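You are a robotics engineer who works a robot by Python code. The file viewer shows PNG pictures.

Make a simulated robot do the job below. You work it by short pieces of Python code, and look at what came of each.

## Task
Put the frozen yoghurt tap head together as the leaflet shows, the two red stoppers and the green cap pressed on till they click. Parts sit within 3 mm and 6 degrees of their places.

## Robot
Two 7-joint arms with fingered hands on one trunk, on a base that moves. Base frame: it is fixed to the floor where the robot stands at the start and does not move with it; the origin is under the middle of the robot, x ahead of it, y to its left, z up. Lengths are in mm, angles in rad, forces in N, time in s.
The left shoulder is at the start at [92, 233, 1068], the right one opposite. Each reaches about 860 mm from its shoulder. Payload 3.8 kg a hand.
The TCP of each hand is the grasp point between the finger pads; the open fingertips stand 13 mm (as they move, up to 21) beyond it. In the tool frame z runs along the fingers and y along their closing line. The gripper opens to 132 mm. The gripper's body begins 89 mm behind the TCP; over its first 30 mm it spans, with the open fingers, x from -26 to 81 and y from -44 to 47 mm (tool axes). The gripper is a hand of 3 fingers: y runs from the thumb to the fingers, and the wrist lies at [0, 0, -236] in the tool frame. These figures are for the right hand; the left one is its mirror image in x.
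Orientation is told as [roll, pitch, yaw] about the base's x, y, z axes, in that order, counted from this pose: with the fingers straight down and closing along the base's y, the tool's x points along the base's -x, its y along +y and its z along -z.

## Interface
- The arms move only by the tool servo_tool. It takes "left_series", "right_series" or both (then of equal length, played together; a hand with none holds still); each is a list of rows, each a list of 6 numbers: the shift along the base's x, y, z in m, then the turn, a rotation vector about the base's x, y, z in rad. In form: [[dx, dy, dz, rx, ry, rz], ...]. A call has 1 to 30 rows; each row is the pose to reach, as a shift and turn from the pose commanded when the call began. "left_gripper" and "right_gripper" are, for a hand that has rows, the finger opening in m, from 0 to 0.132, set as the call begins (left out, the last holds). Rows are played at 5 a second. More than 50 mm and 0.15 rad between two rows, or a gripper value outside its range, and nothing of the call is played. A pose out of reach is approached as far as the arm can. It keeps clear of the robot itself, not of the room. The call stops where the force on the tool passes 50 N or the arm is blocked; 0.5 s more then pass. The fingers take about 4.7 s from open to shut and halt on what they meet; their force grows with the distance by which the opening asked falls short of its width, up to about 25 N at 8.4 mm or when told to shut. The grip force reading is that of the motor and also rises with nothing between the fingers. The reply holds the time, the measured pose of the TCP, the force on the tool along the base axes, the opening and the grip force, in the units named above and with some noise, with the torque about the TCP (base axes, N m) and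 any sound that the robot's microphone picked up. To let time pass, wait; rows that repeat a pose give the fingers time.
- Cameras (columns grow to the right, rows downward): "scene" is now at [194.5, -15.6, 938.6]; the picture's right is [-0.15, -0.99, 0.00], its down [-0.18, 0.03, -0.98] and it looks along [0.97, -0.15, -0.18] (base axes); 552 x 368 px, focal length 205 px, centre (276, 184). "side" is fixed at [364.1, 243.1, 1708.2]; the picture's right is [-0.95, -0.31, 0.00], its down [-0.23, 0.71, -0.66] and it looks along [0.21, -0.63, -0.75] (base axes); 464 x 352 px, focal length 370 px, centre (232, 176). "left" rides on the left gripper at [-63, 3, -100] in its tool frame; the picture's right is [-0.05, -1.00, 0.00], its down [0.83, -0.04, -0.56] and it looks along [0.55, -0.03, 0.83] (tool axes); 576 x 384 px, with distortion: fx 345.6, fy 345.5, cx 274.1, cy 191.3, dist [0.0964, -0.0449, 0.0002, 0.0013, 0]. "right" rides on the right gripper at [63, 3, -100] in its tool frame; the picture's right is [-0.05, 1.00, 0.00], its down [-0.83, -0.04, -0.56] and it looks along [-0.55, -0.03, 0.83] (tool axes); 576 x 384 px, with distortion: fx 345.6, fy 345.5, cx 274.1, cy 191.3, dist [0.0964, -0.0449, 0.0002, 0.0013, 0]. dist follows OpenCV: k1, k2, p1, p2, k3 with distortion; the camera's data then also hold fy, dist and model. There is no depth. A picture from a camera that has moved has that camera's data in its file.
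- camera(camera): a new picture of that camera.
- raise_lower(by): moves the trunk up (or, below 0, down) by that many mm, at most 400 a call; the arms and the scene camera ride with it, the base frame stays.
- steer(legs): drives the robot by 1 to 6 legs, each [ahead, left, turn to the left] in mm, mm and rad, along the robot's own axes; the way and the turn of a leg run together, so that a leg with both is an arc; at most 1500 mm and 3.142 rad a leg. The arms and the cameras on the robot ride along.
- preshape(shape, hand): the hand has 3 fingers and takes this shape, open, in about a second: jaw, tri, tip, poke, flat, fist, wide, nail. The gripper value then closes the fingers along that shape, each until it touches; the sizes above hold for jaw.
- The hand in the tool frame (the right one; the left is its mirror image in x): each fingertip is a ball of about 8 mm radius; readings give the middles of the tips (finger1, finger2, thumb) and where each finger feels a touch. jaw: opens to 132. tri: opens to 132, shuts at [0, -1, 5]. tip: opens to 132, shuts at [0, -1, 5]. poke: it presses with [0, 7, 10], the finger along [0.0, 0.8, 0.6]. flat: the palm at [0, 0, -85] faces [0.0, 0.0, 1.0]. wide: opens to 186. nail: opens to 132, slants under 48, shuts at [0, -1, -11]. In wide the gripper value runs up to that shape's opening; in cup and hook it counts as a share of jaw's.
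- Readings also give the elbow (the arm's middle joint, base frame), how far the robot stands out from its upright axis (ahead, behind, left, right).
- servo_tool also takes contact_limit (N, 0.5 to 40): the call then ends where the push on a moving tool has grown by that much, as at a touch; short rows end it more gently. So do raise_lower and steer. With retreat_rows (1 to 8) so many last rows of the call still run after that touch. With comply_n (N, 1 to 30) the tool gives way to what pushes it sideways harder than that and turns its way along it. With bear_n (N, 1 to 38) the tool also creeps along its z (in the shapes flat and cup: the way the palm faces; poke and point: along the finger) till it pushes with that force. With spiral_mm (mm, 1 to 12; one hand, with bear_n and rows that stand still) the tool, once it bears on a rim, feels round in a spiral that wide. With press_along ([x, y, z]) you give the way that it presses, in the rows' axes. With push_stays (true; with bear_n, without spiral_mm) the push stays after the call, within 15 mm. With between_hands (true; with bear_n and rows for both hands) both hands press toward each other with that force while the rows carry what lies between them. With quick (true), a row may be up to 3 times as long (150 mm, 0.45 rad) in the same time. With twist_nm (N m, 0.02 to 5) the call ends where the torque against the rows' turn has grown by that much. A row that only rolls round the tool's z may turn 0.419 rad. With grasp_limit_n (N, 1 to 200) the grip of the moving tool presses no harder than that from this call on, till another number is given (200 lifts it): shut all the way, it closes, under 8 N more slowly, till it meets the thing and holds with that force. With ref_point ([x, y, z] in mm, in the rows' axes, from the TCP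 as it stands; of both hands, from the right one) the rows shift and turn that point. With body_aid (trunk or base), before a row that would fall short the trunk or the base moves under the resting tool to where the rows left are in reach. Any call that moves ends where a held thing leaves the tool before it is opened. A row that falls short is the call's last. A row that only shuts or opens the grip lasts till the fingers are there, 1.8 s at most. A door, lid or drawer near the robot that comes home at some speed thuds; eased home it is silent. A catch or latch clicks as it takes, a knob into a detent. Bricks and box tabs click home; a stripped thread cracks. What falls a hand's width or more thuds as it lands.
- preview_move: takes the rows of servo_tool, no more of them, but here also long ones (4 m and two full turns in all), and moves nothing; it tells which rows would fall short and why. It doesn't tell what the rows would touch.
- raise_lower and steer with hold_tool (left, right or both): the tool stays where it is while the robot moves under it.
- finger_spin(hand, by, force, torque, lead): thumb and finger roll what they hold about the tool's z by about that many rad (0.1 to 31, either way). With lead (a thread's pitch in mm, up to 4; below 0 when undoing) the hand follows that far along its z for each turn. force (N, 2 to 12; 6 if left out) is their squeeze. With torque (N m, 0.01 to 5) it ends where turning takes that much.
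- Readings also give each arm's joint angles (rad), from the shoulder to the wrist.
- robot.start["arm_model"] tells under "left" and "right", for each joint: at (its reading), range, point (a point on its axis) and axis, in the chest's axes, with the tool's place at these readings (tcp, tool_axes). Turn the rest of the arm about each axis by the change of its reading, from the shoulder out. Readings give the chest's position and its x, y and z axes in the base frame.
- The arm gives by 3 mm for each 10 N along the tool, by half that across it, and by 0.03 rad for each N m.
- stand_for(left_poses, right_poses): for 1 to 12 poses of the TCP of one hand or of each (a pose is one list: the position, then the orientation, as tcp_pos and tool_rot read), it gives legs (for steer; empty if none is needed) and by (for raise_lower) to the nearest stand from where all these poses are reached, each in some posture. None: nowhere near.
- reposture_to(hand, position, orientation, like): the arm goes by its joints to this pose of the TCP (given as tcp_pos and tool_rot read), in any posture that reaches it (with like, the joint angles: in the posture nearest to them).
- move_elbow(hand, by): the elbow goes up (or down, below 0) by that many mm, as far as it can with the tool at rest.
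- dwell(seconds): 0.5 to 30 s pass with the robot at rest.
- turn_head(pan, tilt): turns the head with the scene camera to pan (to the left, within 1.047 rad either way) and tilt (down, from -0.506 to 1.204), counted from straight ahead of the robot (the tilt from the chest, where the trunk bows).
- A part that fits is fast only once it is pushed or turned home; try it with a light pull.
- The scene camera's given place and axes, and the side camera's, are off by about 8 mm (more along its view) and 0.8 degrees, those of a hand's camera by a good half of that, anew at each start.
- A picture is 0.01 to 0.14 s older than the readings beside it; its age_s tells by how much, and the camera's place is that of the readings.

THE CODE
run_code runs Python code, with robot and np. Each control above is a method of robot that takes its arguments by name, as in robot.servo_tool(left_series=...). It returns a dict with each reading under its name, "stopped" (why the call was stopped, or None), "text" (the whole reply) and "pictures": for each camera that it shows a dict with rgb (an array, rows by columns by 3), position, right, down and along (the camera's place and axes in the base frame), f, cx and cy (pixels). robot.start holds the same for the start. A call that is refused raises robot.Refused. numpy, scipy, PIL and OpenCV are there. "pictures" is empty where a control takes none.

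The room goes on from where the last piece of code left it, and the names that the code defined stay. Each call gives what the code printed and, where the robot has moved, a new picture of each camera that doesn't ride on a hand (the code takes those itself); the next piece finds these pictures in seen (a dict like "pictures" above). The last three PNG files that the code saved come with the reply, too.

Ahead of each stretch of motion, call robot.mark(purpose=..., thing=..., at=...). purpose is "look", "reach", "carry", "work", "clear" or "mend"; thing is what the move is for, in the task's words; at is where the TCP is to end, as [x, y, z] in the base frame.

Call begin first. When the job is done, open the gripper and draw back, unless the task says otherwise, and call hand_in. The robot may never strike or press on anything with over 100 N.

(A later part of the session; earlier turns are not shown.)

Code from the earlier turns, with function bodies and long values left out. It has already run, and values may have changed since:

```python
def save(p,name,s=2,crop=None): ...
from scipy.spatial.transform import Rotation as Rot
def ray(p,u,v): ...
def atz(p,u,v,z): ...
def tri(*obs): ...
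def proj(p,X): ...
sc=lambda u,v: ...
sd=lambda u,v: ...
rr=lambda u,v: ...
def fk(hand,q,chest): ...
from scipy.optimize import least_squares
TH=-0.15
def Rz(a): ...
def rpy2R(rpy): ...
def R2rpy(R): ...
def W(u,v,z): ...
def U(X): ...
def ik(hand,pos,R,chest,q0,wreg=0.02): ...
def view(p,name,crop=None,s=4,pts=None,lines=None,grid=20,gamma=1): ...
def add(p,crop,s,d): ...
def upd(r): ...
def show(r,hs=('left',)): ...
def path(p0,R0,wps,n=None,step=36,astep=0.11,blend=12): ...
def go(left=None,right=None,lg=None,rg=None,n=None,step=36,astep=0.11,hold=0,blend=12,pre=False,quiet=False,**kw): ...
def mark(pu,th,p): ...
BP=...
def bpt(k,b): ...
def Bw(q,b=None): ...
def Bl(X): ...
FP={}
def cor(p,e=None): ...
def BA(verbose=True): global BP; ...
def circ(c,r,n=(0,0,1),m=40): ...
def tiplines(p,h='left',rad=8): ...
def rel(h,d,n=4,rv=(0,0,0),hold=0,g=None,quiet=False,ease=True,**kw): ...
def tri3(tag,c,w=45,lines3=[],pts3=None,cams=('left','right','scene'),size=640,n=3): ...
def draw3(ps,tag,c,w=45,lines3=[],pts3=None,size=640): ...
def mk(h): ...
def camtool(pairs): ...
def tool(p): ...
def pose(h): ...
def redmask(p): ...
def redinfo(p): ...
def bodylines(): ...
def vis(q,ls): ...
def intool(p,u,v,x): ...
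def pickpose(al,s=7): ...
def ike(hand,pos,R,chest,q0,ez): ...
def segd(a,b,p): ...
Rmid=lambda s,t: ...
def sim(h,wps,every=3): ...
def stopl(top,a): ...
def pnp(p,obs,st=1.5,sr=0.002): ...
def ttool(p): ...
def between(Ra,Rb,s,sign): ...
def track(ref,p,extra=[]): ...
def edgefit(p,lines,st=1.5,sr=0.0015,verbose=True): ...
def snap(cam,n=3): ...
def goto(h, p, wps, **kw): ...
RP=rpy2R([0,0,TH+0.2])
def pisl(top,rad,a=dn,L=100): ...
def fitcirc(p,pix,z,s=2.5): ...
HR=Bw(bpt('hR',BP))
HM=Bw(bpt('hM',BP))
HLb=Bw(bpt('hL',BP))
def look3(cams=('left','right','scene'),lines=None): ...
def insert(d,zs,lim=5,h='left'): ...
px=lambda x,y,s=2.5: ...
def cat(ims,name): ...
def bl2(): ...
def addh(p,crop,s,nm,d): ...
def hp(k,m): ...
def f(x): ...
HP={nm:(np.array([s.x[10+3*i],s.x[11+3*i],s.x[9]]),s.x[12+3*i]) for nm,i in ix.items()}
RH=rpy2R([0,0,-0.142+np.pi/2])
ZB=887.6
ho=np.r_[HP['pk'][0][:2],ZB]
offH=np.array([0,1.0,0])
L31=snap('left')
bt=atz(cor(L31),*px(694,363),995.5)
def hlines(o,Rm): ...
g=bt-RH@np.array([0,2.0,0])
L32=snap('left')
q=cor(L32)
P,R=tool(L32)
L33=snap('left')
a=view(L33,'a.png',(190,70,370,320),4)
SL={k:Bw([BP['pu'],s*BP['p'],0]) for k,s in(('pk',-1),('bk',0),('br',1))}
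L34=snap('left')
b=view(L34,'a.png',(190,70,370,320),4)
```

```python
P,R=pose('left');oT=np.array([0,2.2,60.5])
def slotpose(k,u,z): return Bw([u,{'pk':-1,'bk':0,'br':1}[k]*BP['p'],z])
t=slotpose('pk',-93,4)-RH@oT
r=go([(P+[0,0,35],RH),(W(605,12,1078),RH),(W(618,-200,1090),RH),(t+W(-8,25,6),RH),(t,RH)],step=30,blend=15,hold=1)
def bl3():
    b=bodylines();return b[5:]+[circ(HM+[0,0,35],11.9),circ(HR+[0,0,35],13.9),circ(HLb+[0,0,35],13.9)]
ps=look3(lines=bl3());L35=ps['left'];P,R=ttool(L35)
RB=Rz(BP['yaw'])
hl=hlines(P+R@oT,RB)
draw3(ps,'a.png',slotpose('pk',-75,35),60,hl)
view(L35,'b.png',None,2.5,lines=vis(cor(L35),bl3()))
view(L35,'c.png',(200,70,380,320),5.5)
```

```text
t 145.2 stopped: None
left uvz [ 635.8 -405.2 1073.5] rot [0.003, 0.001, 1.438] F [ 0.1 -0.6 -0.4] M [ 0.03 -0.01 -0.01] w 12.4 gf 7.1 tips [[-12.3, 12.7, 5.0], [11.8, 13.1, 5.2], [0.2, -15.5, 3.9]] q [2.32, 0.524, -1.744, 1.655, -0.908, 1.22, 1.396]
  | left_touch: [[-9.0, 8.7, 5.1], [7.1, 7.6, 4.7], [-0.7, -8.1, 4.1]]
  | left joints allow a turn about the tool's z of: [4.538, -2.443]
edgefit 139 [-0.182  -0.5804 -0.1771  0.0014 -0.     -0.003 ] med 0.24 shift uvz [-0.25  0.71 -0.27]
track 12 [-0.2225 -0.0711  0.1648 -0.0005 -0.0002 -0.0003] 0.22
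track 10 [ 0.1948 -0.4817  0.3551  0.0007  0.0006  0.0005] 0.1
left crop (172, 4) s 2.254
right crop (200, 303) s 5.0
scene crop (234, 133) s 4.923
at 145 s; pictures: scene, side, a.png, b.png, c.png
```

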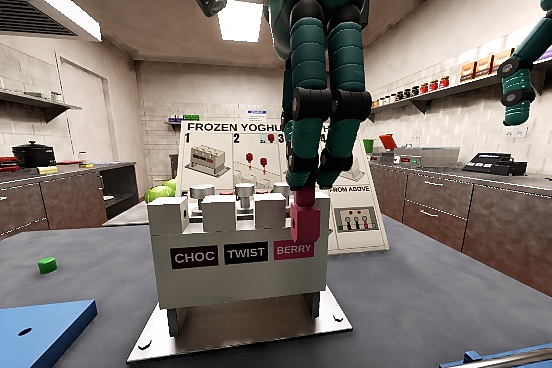

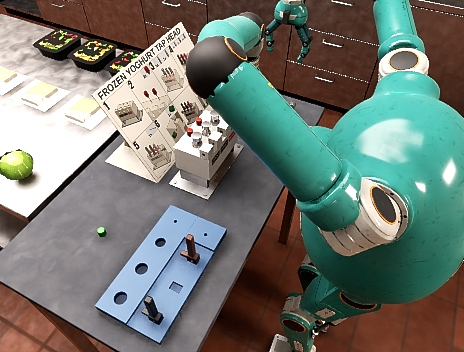

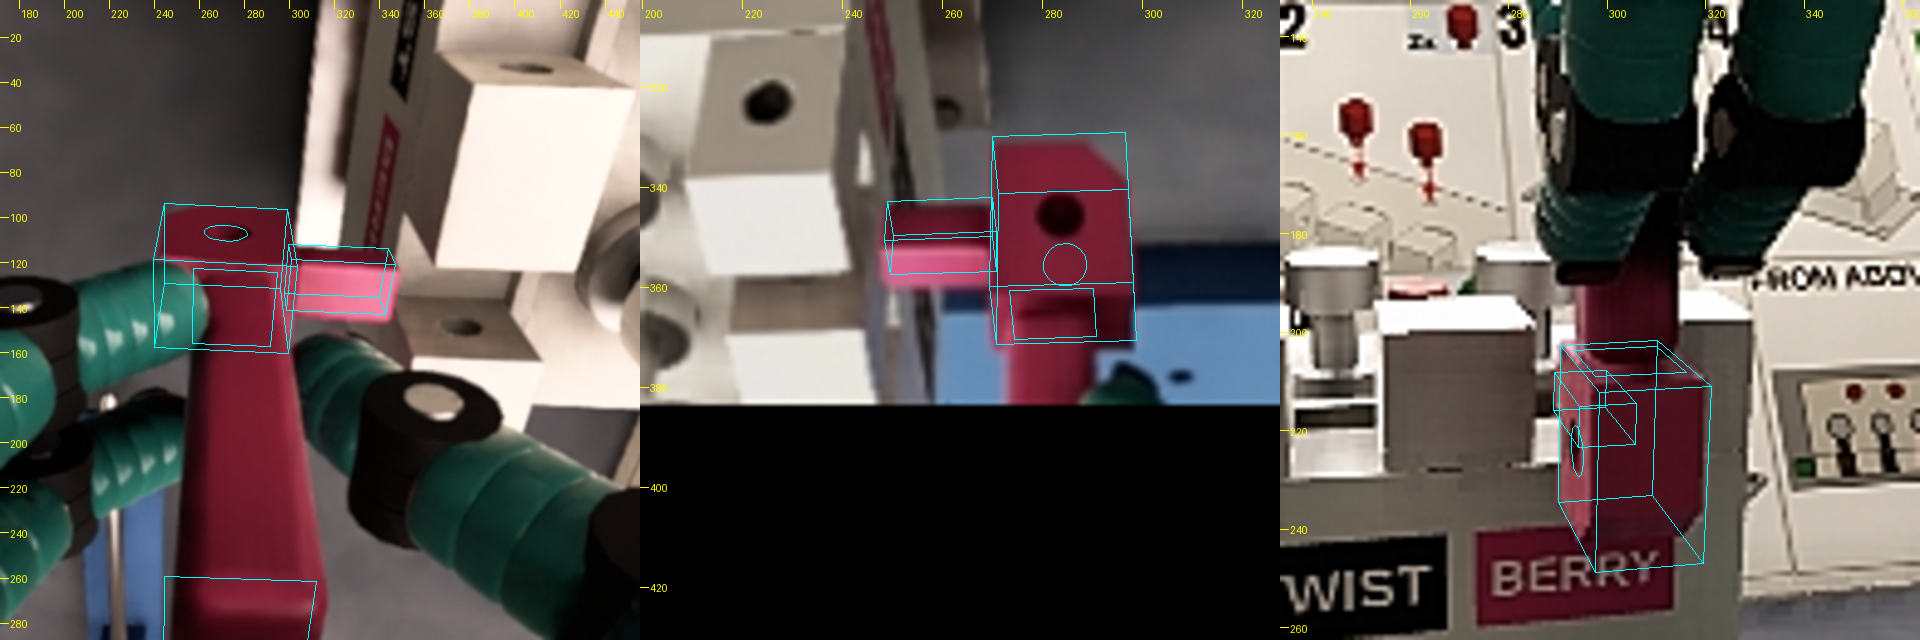

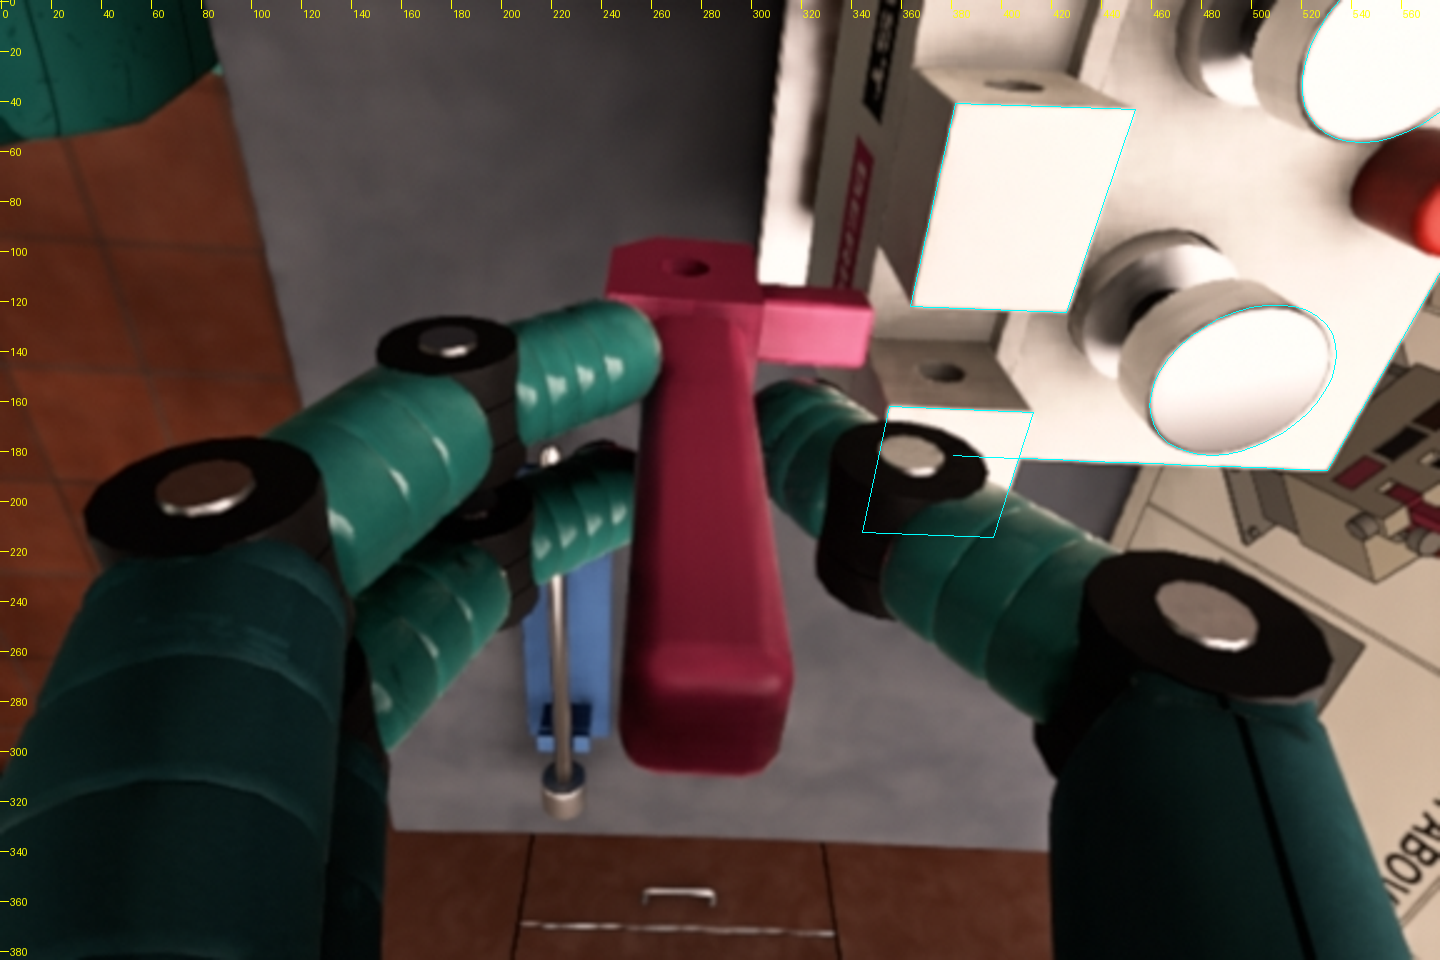

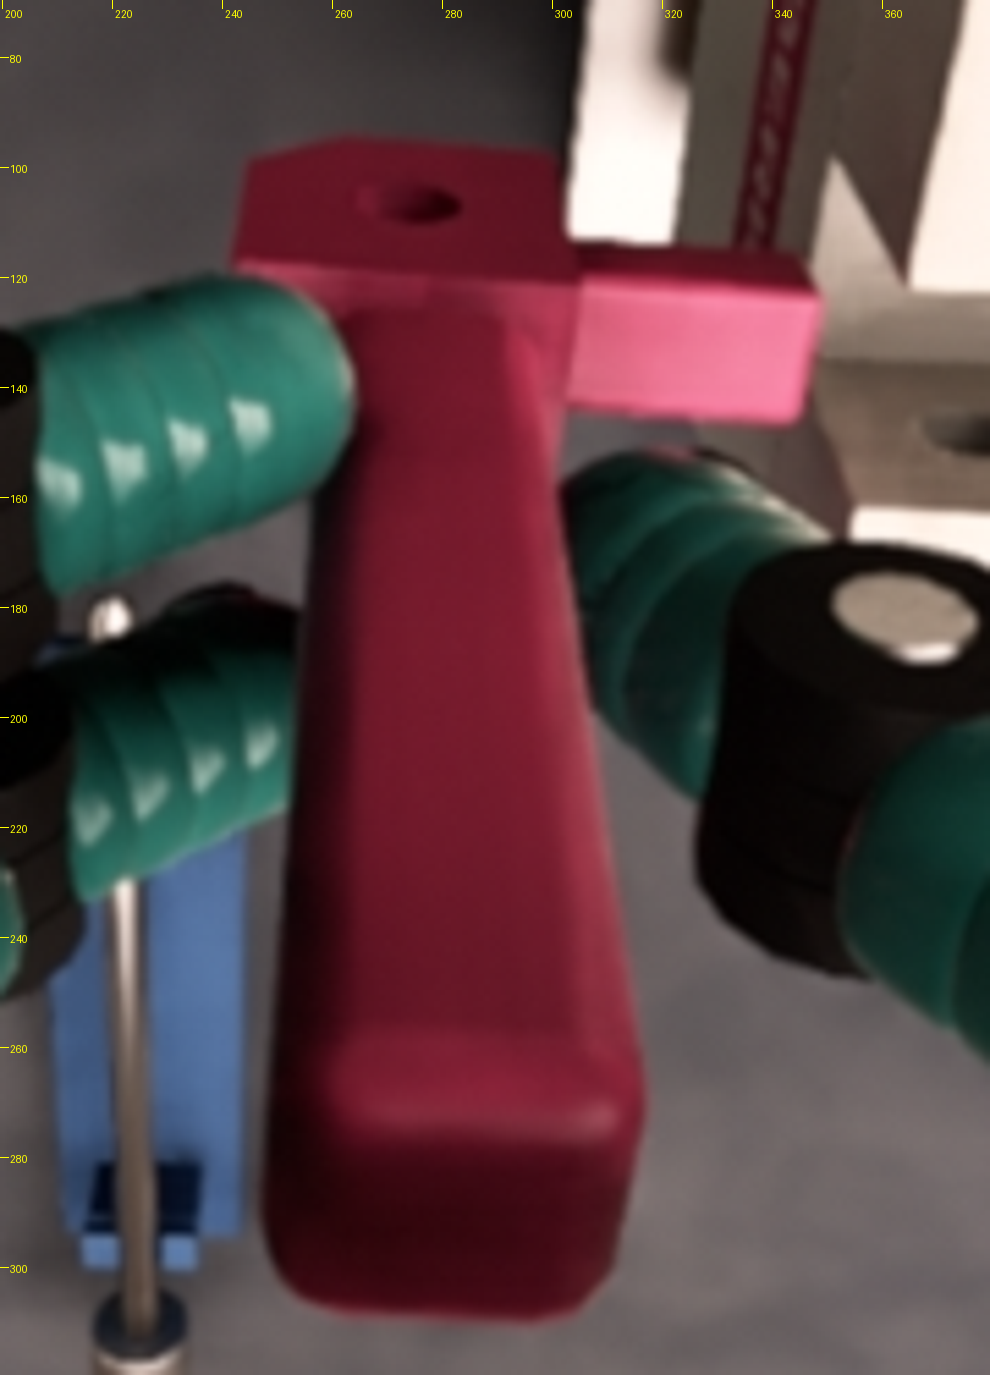

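```python
HD=dict(a=13,b=9,h=30,t=33.3,w=5.4,z1=10.6,z2=18.6,hz=15.2,c=9)
def hpt(k,m):
    sg={'L':1,'R':-1}[k[-1]]
    if k[0]=='h':return [0,sg*m['b'],m['hz']]
    if k[0]=='o':return [m['t'],sg*m['w'],m['z2'] if k[1]=='T' else m['z1']]
    if k[:2]=='cB':return [-m['a']+m['c'],sg*m['b'],0]
    if k[:2]=='cT':return [-m['a'],sg*m['b'],m['c']]
    return [m['a'] if k[1]=='B' else -m['a'],sg*m['b'],m['h'] if k[0]=='t' else 0]
def ob(p,crop,s,d,x0=0): return [(cor(p),k,np.array([crop[0]+(x-x0)/s-.5,crop[1]+y/s-.5])) for k,(x,y) in d.items()]
def fith(obs,o0,free=False):
    ks=list(HD)
    def f(x):
        m={k:HD[k]+(x[6+i] if free else 0) for i,k in enumerate(ks)};Rm=RB@Rot.from_rotvec(x[3:6]).as_matrix()
        return np.r_[np.concatenate([proj(q,Bw(x[:3])+Rm@hpt(k,m))[0]-o for q,k,o in obs])/.4,x[6:]/.5,x[3:6]/.05]
    s=least_squares(f,np.r_[Bl(o0),np.zeros(3+len(ks))],x_scale='jac',loss='soft_l1')
    print('pos',s.x[:3].round(2),'rot',s.x[3:6].round(4),'res',(s.fun[:2*len(obs)]*.4).std().round(2))
    if free:
        for i,k in enumerate(ks): HD[k]+=s.x[6+i]
        print({k:round(v,1) for k,v in HD.items()})
    return Bw(s.x[:3]),RB@Rot.from_rotvec(s.x[3:6]).as_matrix()
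obs=ob(L35,(200,70),5.5,dict(tFL=(232,259),tBL=(582,284),bBL=(556,152),cBL=(343,135),cTL=(247,160),hL=(410,203),oTL=(824,294),oTR=(800,424),oBL=(800,252)))
obs+=ob(ps['right'],(200,303),5,dict(bBR=(993,145),cBR=(1085,142),hR=(1060,214),oBR=(885,209),oTR=(880,250),oTL=(885,289)),640)
obs+=ob(ps['scene'],(234,133),4.923,dict(tFR=(1707,388),tFL=(1594,394),bBL=(1558,500)),1280)
o,Rm=fith(obs,P+R@oT,True)
def hlines(o,Rm):
    m=HD
    def box(x0,x1,y,z0,z1):
        ls=[np.array([[x0,-y,z],[x1,-y,z],[x1,y,z],[x0,y,z],[x0,-y,z]]) for z in(z0,z1)]
        return ls+[np.array([[x,yy,z0],[x,yy,z1]]) for x in(x0,x1) for yy in(-y,y)]
    ls=[np.array([hpt(k+s,m) for k in('tF','tB','bB','cB','cT','tF')]) for s in'LR']+[np.array([hpt(k+s,m) for s in'LR']) for k in('tF','tB','bB','cB','cT')]
    ls+=box(m['a'],m['t'],m['w'],m['z1'],m['z2'])+box(-5.7,9.5,7.6,30,107)[:2]+[circ([0,m['b'],m['hz']],4.2,[0,1,0])]
    return [(Rm@l.T).T+o for l in ls]
draw3(ps,'a.png',slotpose('pk',-80,22),35,hlines(o,Rm))
view(L35,'c.png',(200,70,380,320),4,lines=vis(cor(L35),hlines(o,Rm)))
```

```text
pos [-93.06 -48.29   4.36] rot [ 0.0037  0.0052 -0.025 ] res 0.32
{'a': 13.0, 'b': 9.0, 'h': 28.5, 't': 33.4, 'w': 5.7, 'z1': 10.9, 'z2': 19.7, 'hz': 15.0, 'c': 7.7}
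left crop (223, 55) s 4.156
right crop (233, 317) s 8.889
scene crop (263, 176) s 8.421
at 145 s; pictures: a.png, c.png
```

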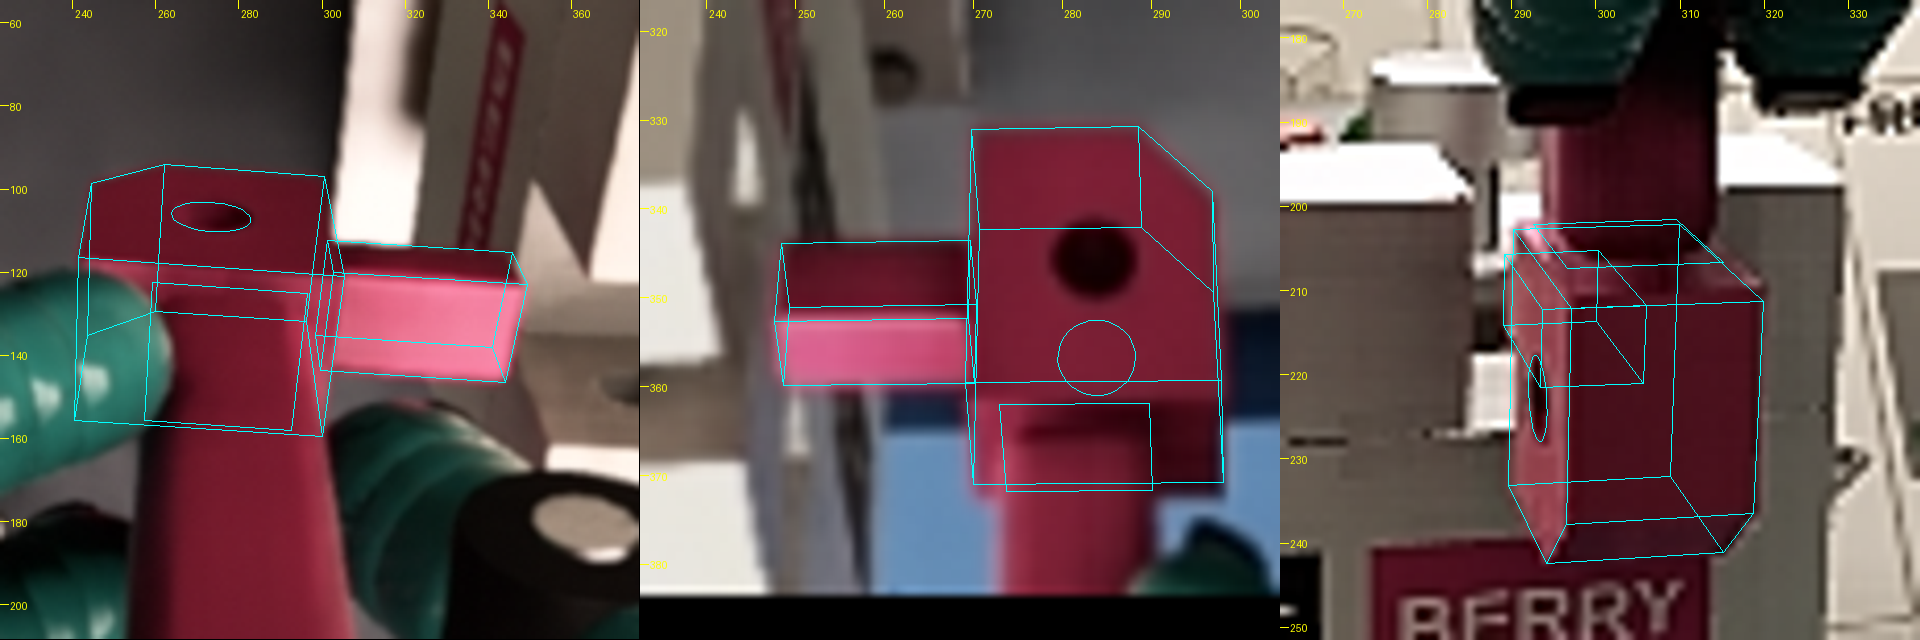

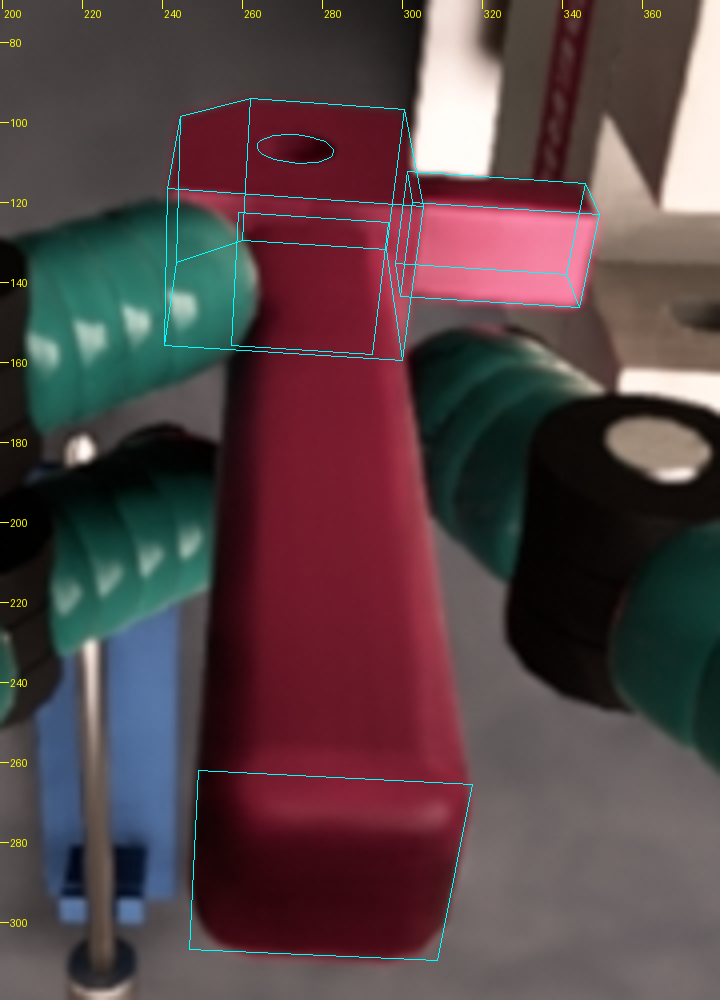

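```python
hT=(R.T@(o-P),R.T@Rm)
def hgoal(k,u,z,dv=0):
    Rt=RB@hT[1].T;return slotpose(k,u,z)+RB@[0,dv,0]-Rt@hT[0],Rt
def hnow(p):
    P,R=ttool(p);o=P+R@hT[0];Rm=R@hT[1];print('handle',Bl(o).round(2),Rot.from_matrix(RB.T@Rm).as_rotvec().round(3));return o,Rm
r=goto('left',L35,[hgoal('pk',-71,1.6)],n=5,hold=1)
ps=look3(('left','scene'),bl3());o,Rm=hnow(ps['left'])
draw3(ps,'a.png',slotpose('pk',-60,22),35,hlines(o,Rm)+bl3()[:4],size=800)
```

```text
t 146.6 stopped: None
left uvz [ 658.4 -404.7 1072.9] rot [-0.002, 0.005, 1.46] F [-0.5  0.6 -0.3] M [-0.02 -0.01 -0.01] w 12.4 gf 6.7 tips [[-12.3, 12.7, 5.0], [11.8, 13.1, 5.2], [0.2, -15.5, 3.9]] q [2.295, 0.51, -1.754, 1.58, -0.915, 1.239, 1.361]
  | left_touch: [[-8.9, 7.7, 5.5], [6.8, 7.5, 4.5], [-0.3, -7.8, 4.4]]
  | left joints allow a turn about the tool's z of: [4.538, -2.443]
edgefit 140 [ 1.0961 -0.9714 -0.7924  0.002   0.0005 -0.0007] med 0.31 shift uvz [ 1.01  1.55 -0.01]
track 10 [-0.2748 -0.0997  0.1016 -0.0004 -0.0002 -0.0005] 0.23
handle [-70.58 -48.43   3.16] [ 0.002  0.002 -0.005]
left crop (218, 56) s 5.195
scene crop (260, 172) s 11.429
at 147 s; pictures: scene, side, a.png
```

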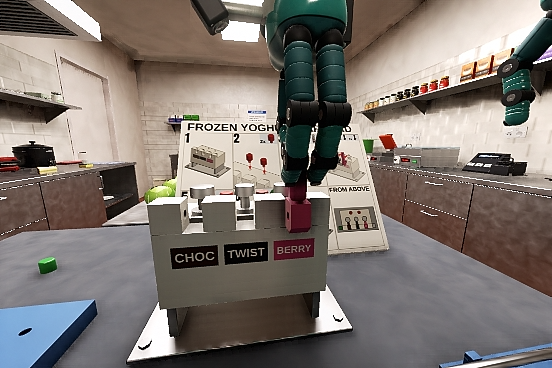

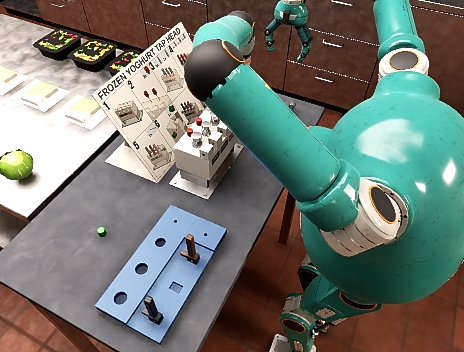

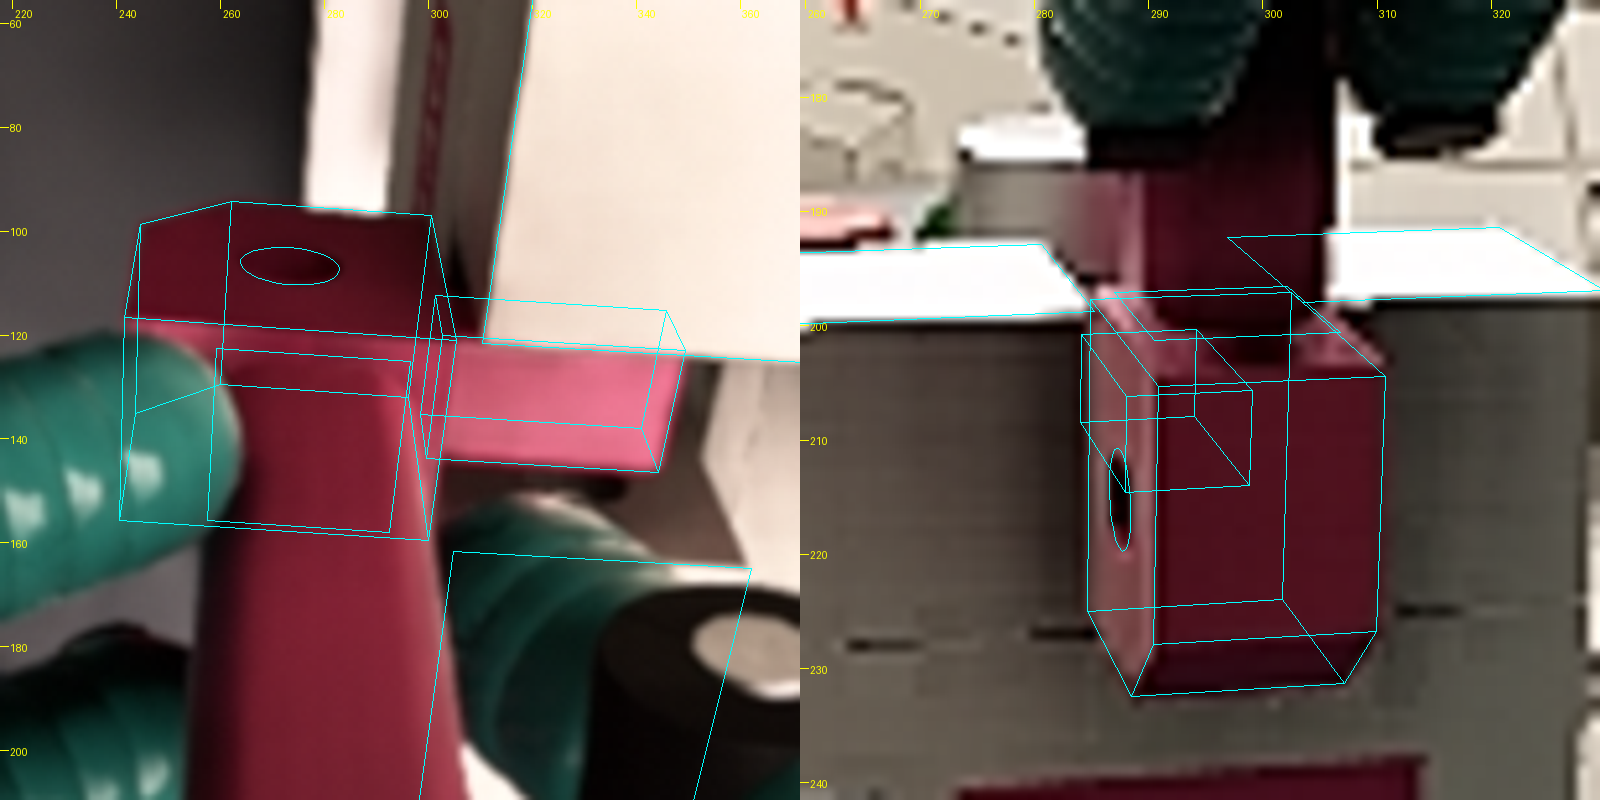

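```python
def B(u,v,z): return RB@np.array([u,v,z],float)
r=rel('left',B(0.8,-1.4,-1.6),n=2,hold=1,quiet=True)
ps=look3(('left','scene'),bl3());o,Rm=hnow(ps['left'])
draw3(ps,'a.png',slotpose('pk',-60,22),35,hlines(o,Rm)+bl3()[:4],size=800)
```

```text
edgefit 137 [-0.0174 -1.6521 -0.5911  0.0007  0.0004 -0.0017] med 0.25 shift uvz [-0.14  1.77 -0.47]
track 9 [-0.0931 -0.0071  0.1518 -0.0004 -0.0004 -0.0001] 0.19
handle [-69.51 -50.57   0.97] [ 0.003  0.001 -0.006]
left crop (214, 52) s 5.063
scene crop (260, 172) s 11.429
at 147 s; pictures: scene, side, a.png
```

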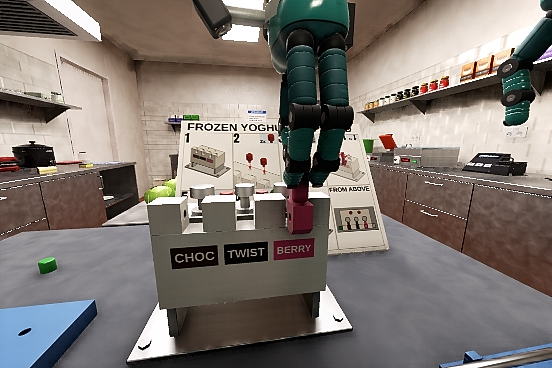

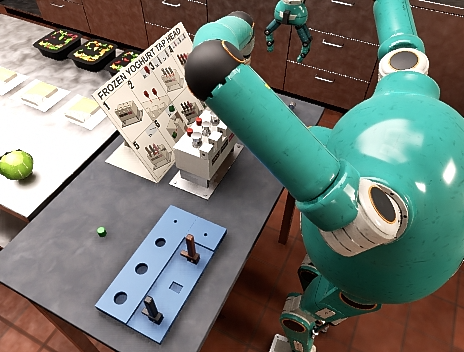

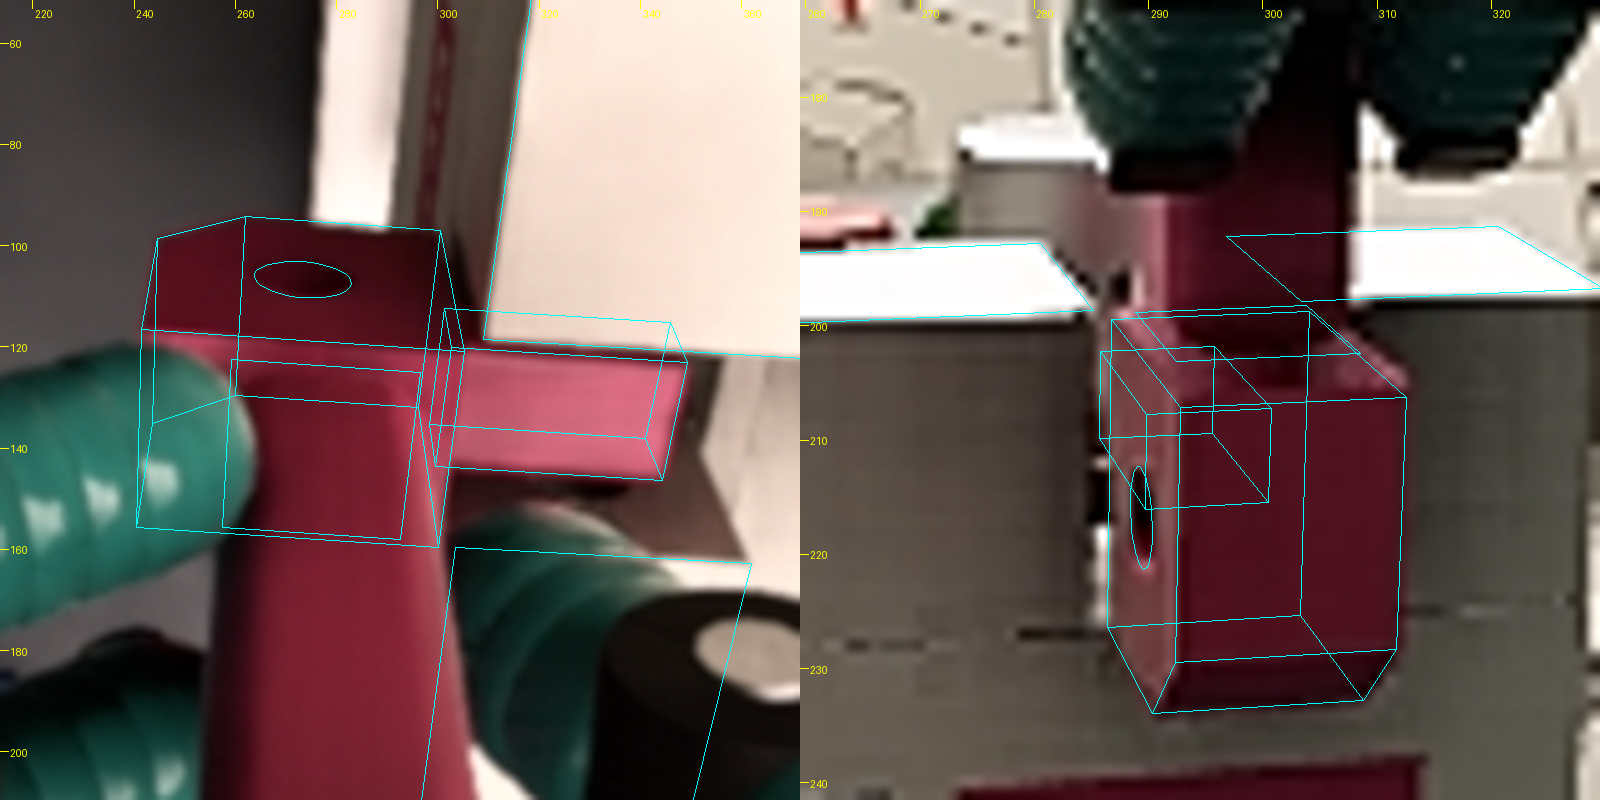

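```python
def brows(h,pts,**kw):
    r=upd(robot.servo_tool(**{h+'_series':[np.r_[B(*p)/1000,0,0,0].tolist() for p in pts]},**kw));show(r,[h]);return r
r=brows('left',[(0.4,0.7,0.4),(1.2,0.7,0.4),(2.5,0.7,0.4),(4,0.7,0.4),(6,0.7,0.4)],contact_limit=1.5)
ps=look3(('left','scene'),bl3());o,Rm=hnow(ps['left'])
draw3(ps,'a.png',slotpose('pk',-60,22),35,hlines(o,Rm)+bl3()[:4],size=800)
```

```text
t 148.9 stopped: None
left uvz [ 664.9 -406.1 1071.7] rot [-0.002, 0.005, 1.46] F [-0.2  0.6 -0.1] M [ 0.02 -0.02  0.02] w 12.4 gf 6.7 tips [[-12.3, 12.7, 5.0], [11.8, 13.1, 5.2], [0.2, -15.5, 3.9]] q [2.286, 0.501, -1.756, 1.553, -0.918, 1.246, 1.347]
  | left_touch: [[-8.8, 8.1, 5.2], [6.8, 7.0, 5.3], [-0.4, -8.1, 4.0]]
  | left joints allow a turn about the tool's z of: [4.538, -2.443]
edgefit 136 [ 0.3442 -0.8042 -0.3354  0.0005 -0.     -0.0009] med 0.21 shift uvz [ 0.25  0.93 -0.2 ]
track 11 [-0.2059 -0.1494  0.0792 -0.0006 -0.0003 -0.0003] 0.23
handle [-64.05 -50.01   1.23] [ 0.001  0.001 -0.004]
left crop (202, 52) s 5.063
scene crop (260, 172) s 11.429
at 149 s; pictures: scene, side, a.png
```

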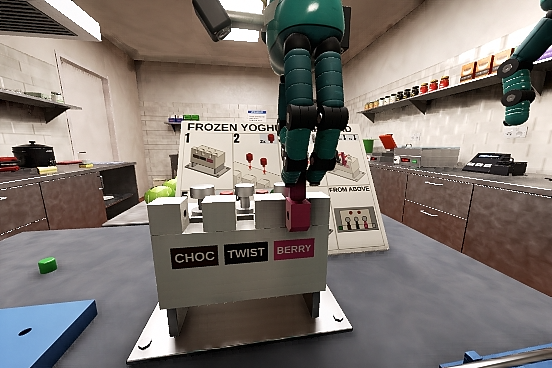

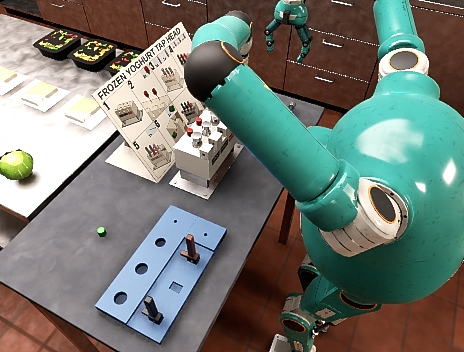

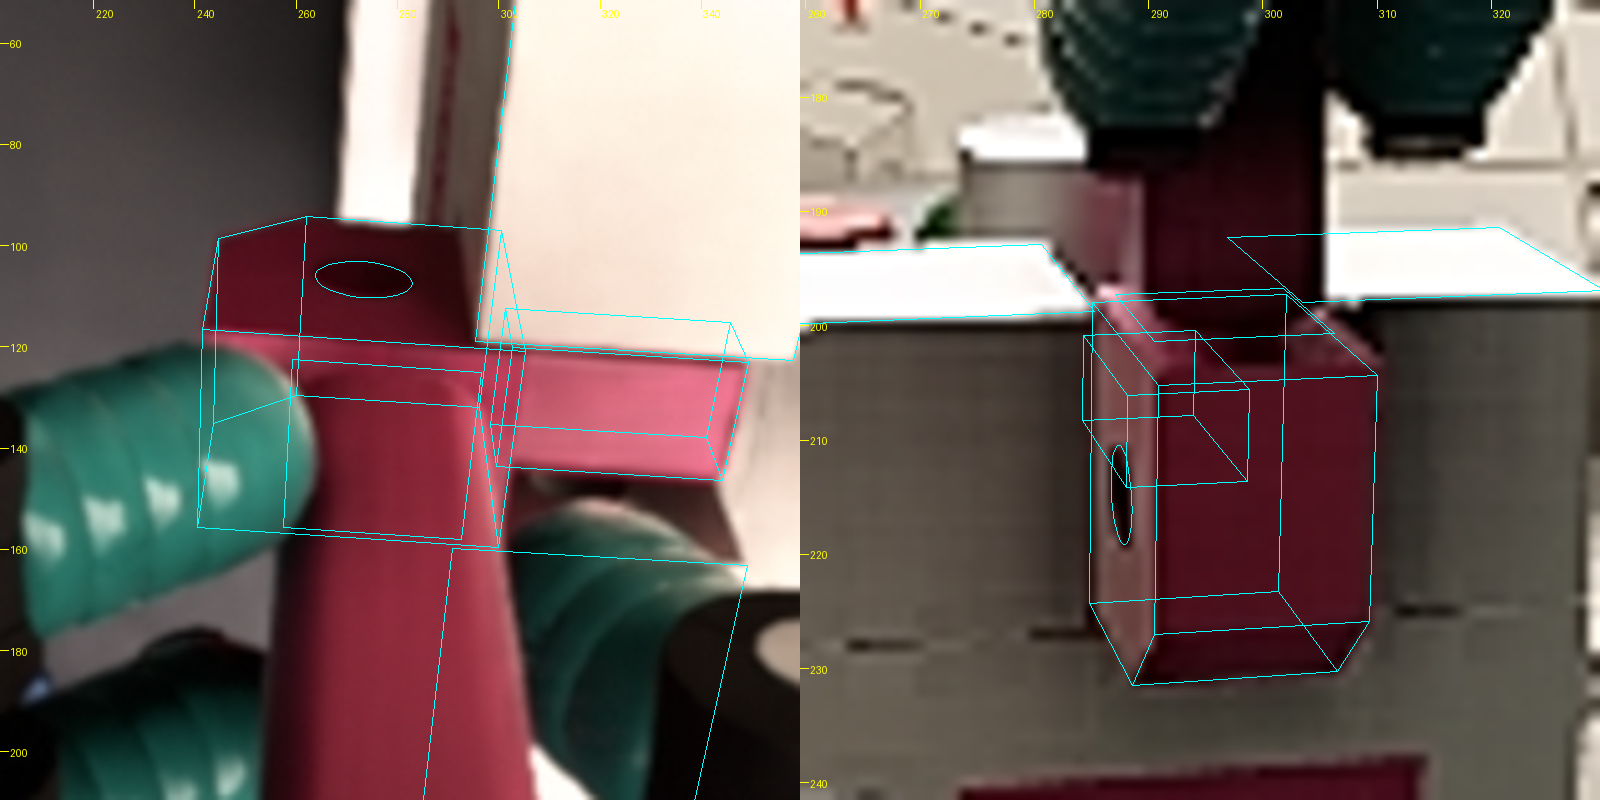

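```python
r=brows('left',[(2,0,0),(6,0,0),(11,0,0),(16,0,-.2),(19,0,-.4),(21,0,-.5),(22.3,0,-.6)],contact_limit=2.5)
ps=look3(lines=bl3());o,Rm=hnow(ps['left'])
draw3(ps,'a.png',slotpose('pk',-42,25),40,hlines(o,Rm)+bl3()[:4])
view(ps['left'],'b.png',(180,50,420,330),4,lines=vis(cor(ps['left']),hlines(SL['pk'],RB)))
```

```text
t 150.8 stopped: None
left uvz [ 686.3 -405.6 1070.1] rot [-0.001, 0.005, 1.46] F [0.7 0.5 0.4] M [-0.01  0.01  0.02] w 12.4 gf 6.9 tips [[-12.3, 12.7, 5.0], [11.8, 13.1, 5.2], [0.2, -15.5, 3.9]] q [2.258, 0.482, -1.759, 1.466, -0.922, 1.276, 1.288]
  | left_touch: [[-8.9, 8.2, 4.5], [7.7, 8.0, 5.2], [0.3, -8.1, 4.6]]
  | left joints allow a turn about the tool's z of: [4.363, -2.269]
edgefit 120 [-0.2475 -1.1105  0.0079  0.0005 -0.0002 -0.0004] med 0.34 shift uvz [-0.36  0.94 -0.66]
track 10 [-0.0321 -0.0667  0.0627 -0.0003 -0.0005  0.    ] 0.19
track 9 [ 0.3078 -0.366   0.1558  0.0008  0.0003  0.0002] 0.09
handle [-42.22 -49.58   0.22] [ 0.     0.    -0.005]
left crop (180, 43) s 3.478
right crop (188, 316) s 7.805
scene crop (254, 162) s 8.649
at 151 s; pictures: scene, side, a.png, b.png
```

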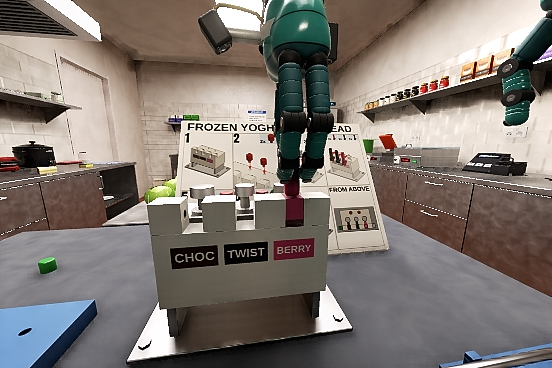

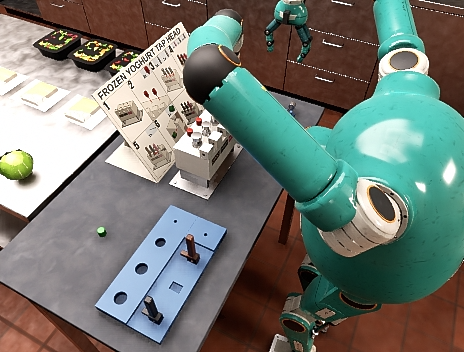

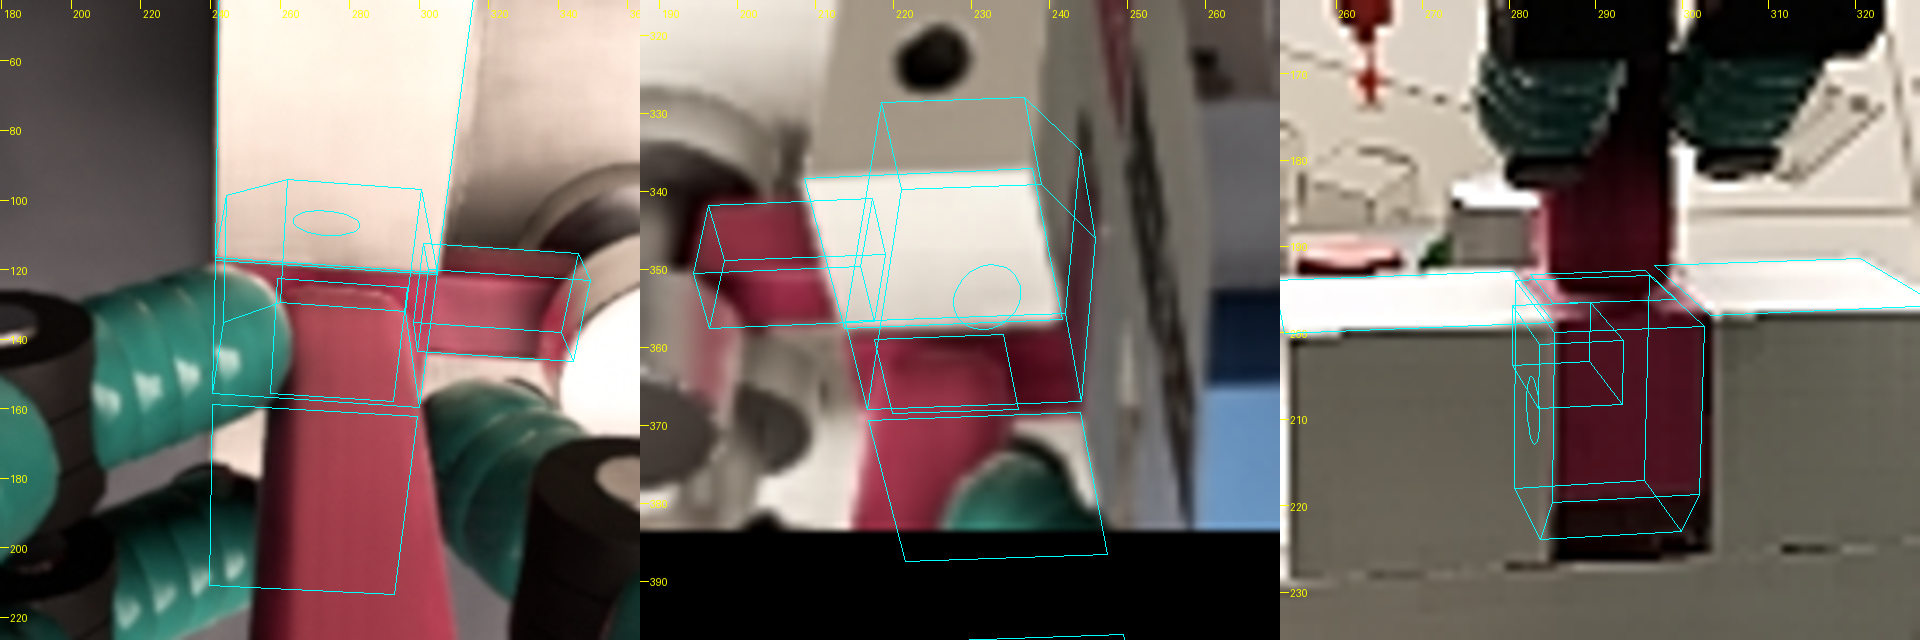

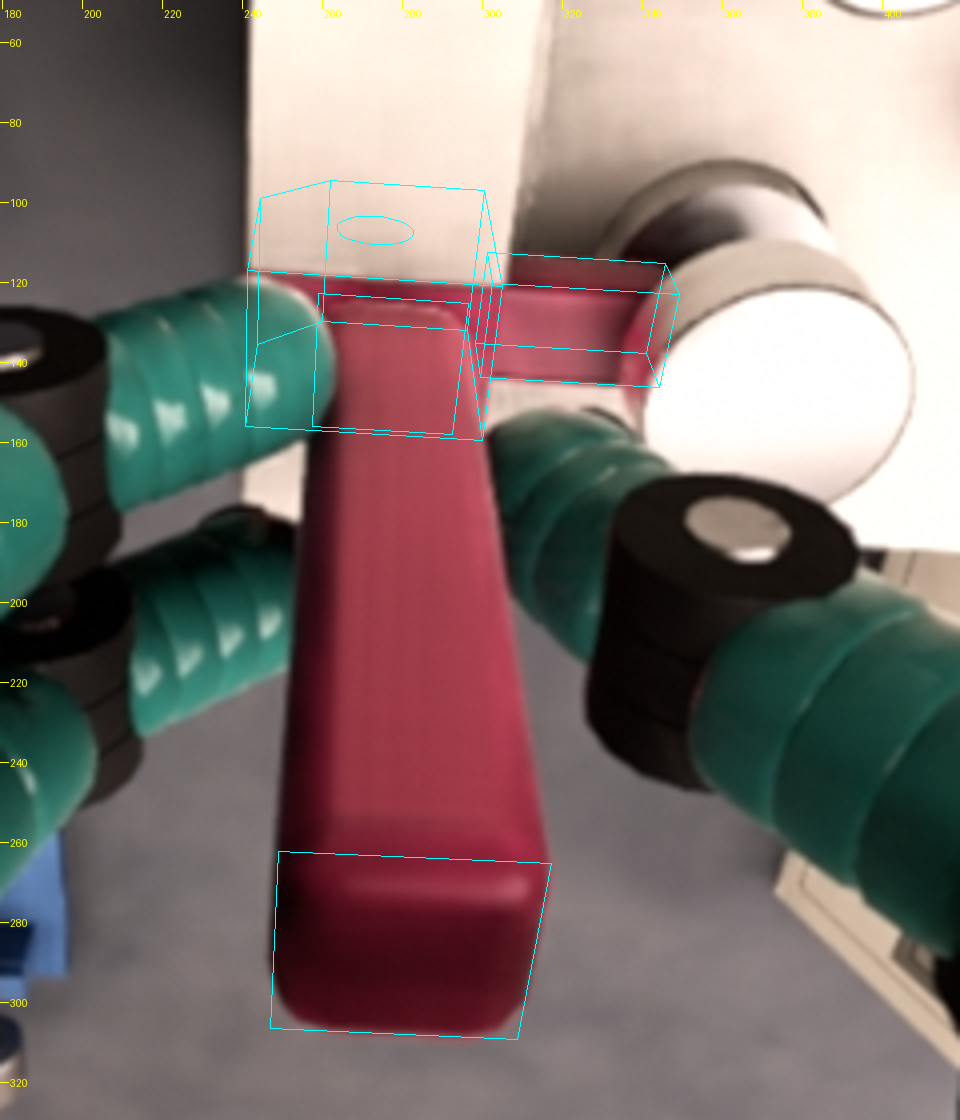

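```python
P,R=pose('left');mark('clear','pink handle',P+B(0,40,30))
r=rel('left',B(0.2,0,-0.3),n=1,g=28,hold=2,quiet=True)
ps=look3(('left',),bl3())
view(ps['left'],'b.png',(200,70,400,330),4.5,lines=vis(cor(ps['left']),hlines(SL['pk'],RB)))
```

```text
edgefit 129 [-0.1979 -1.0828 -0.0123  0.0009  0.0001 -0.0004] med 0.35 shift uvz [-0.28  0.97 -0.65]
at 152 s; pictures: scene, side, b.png
```

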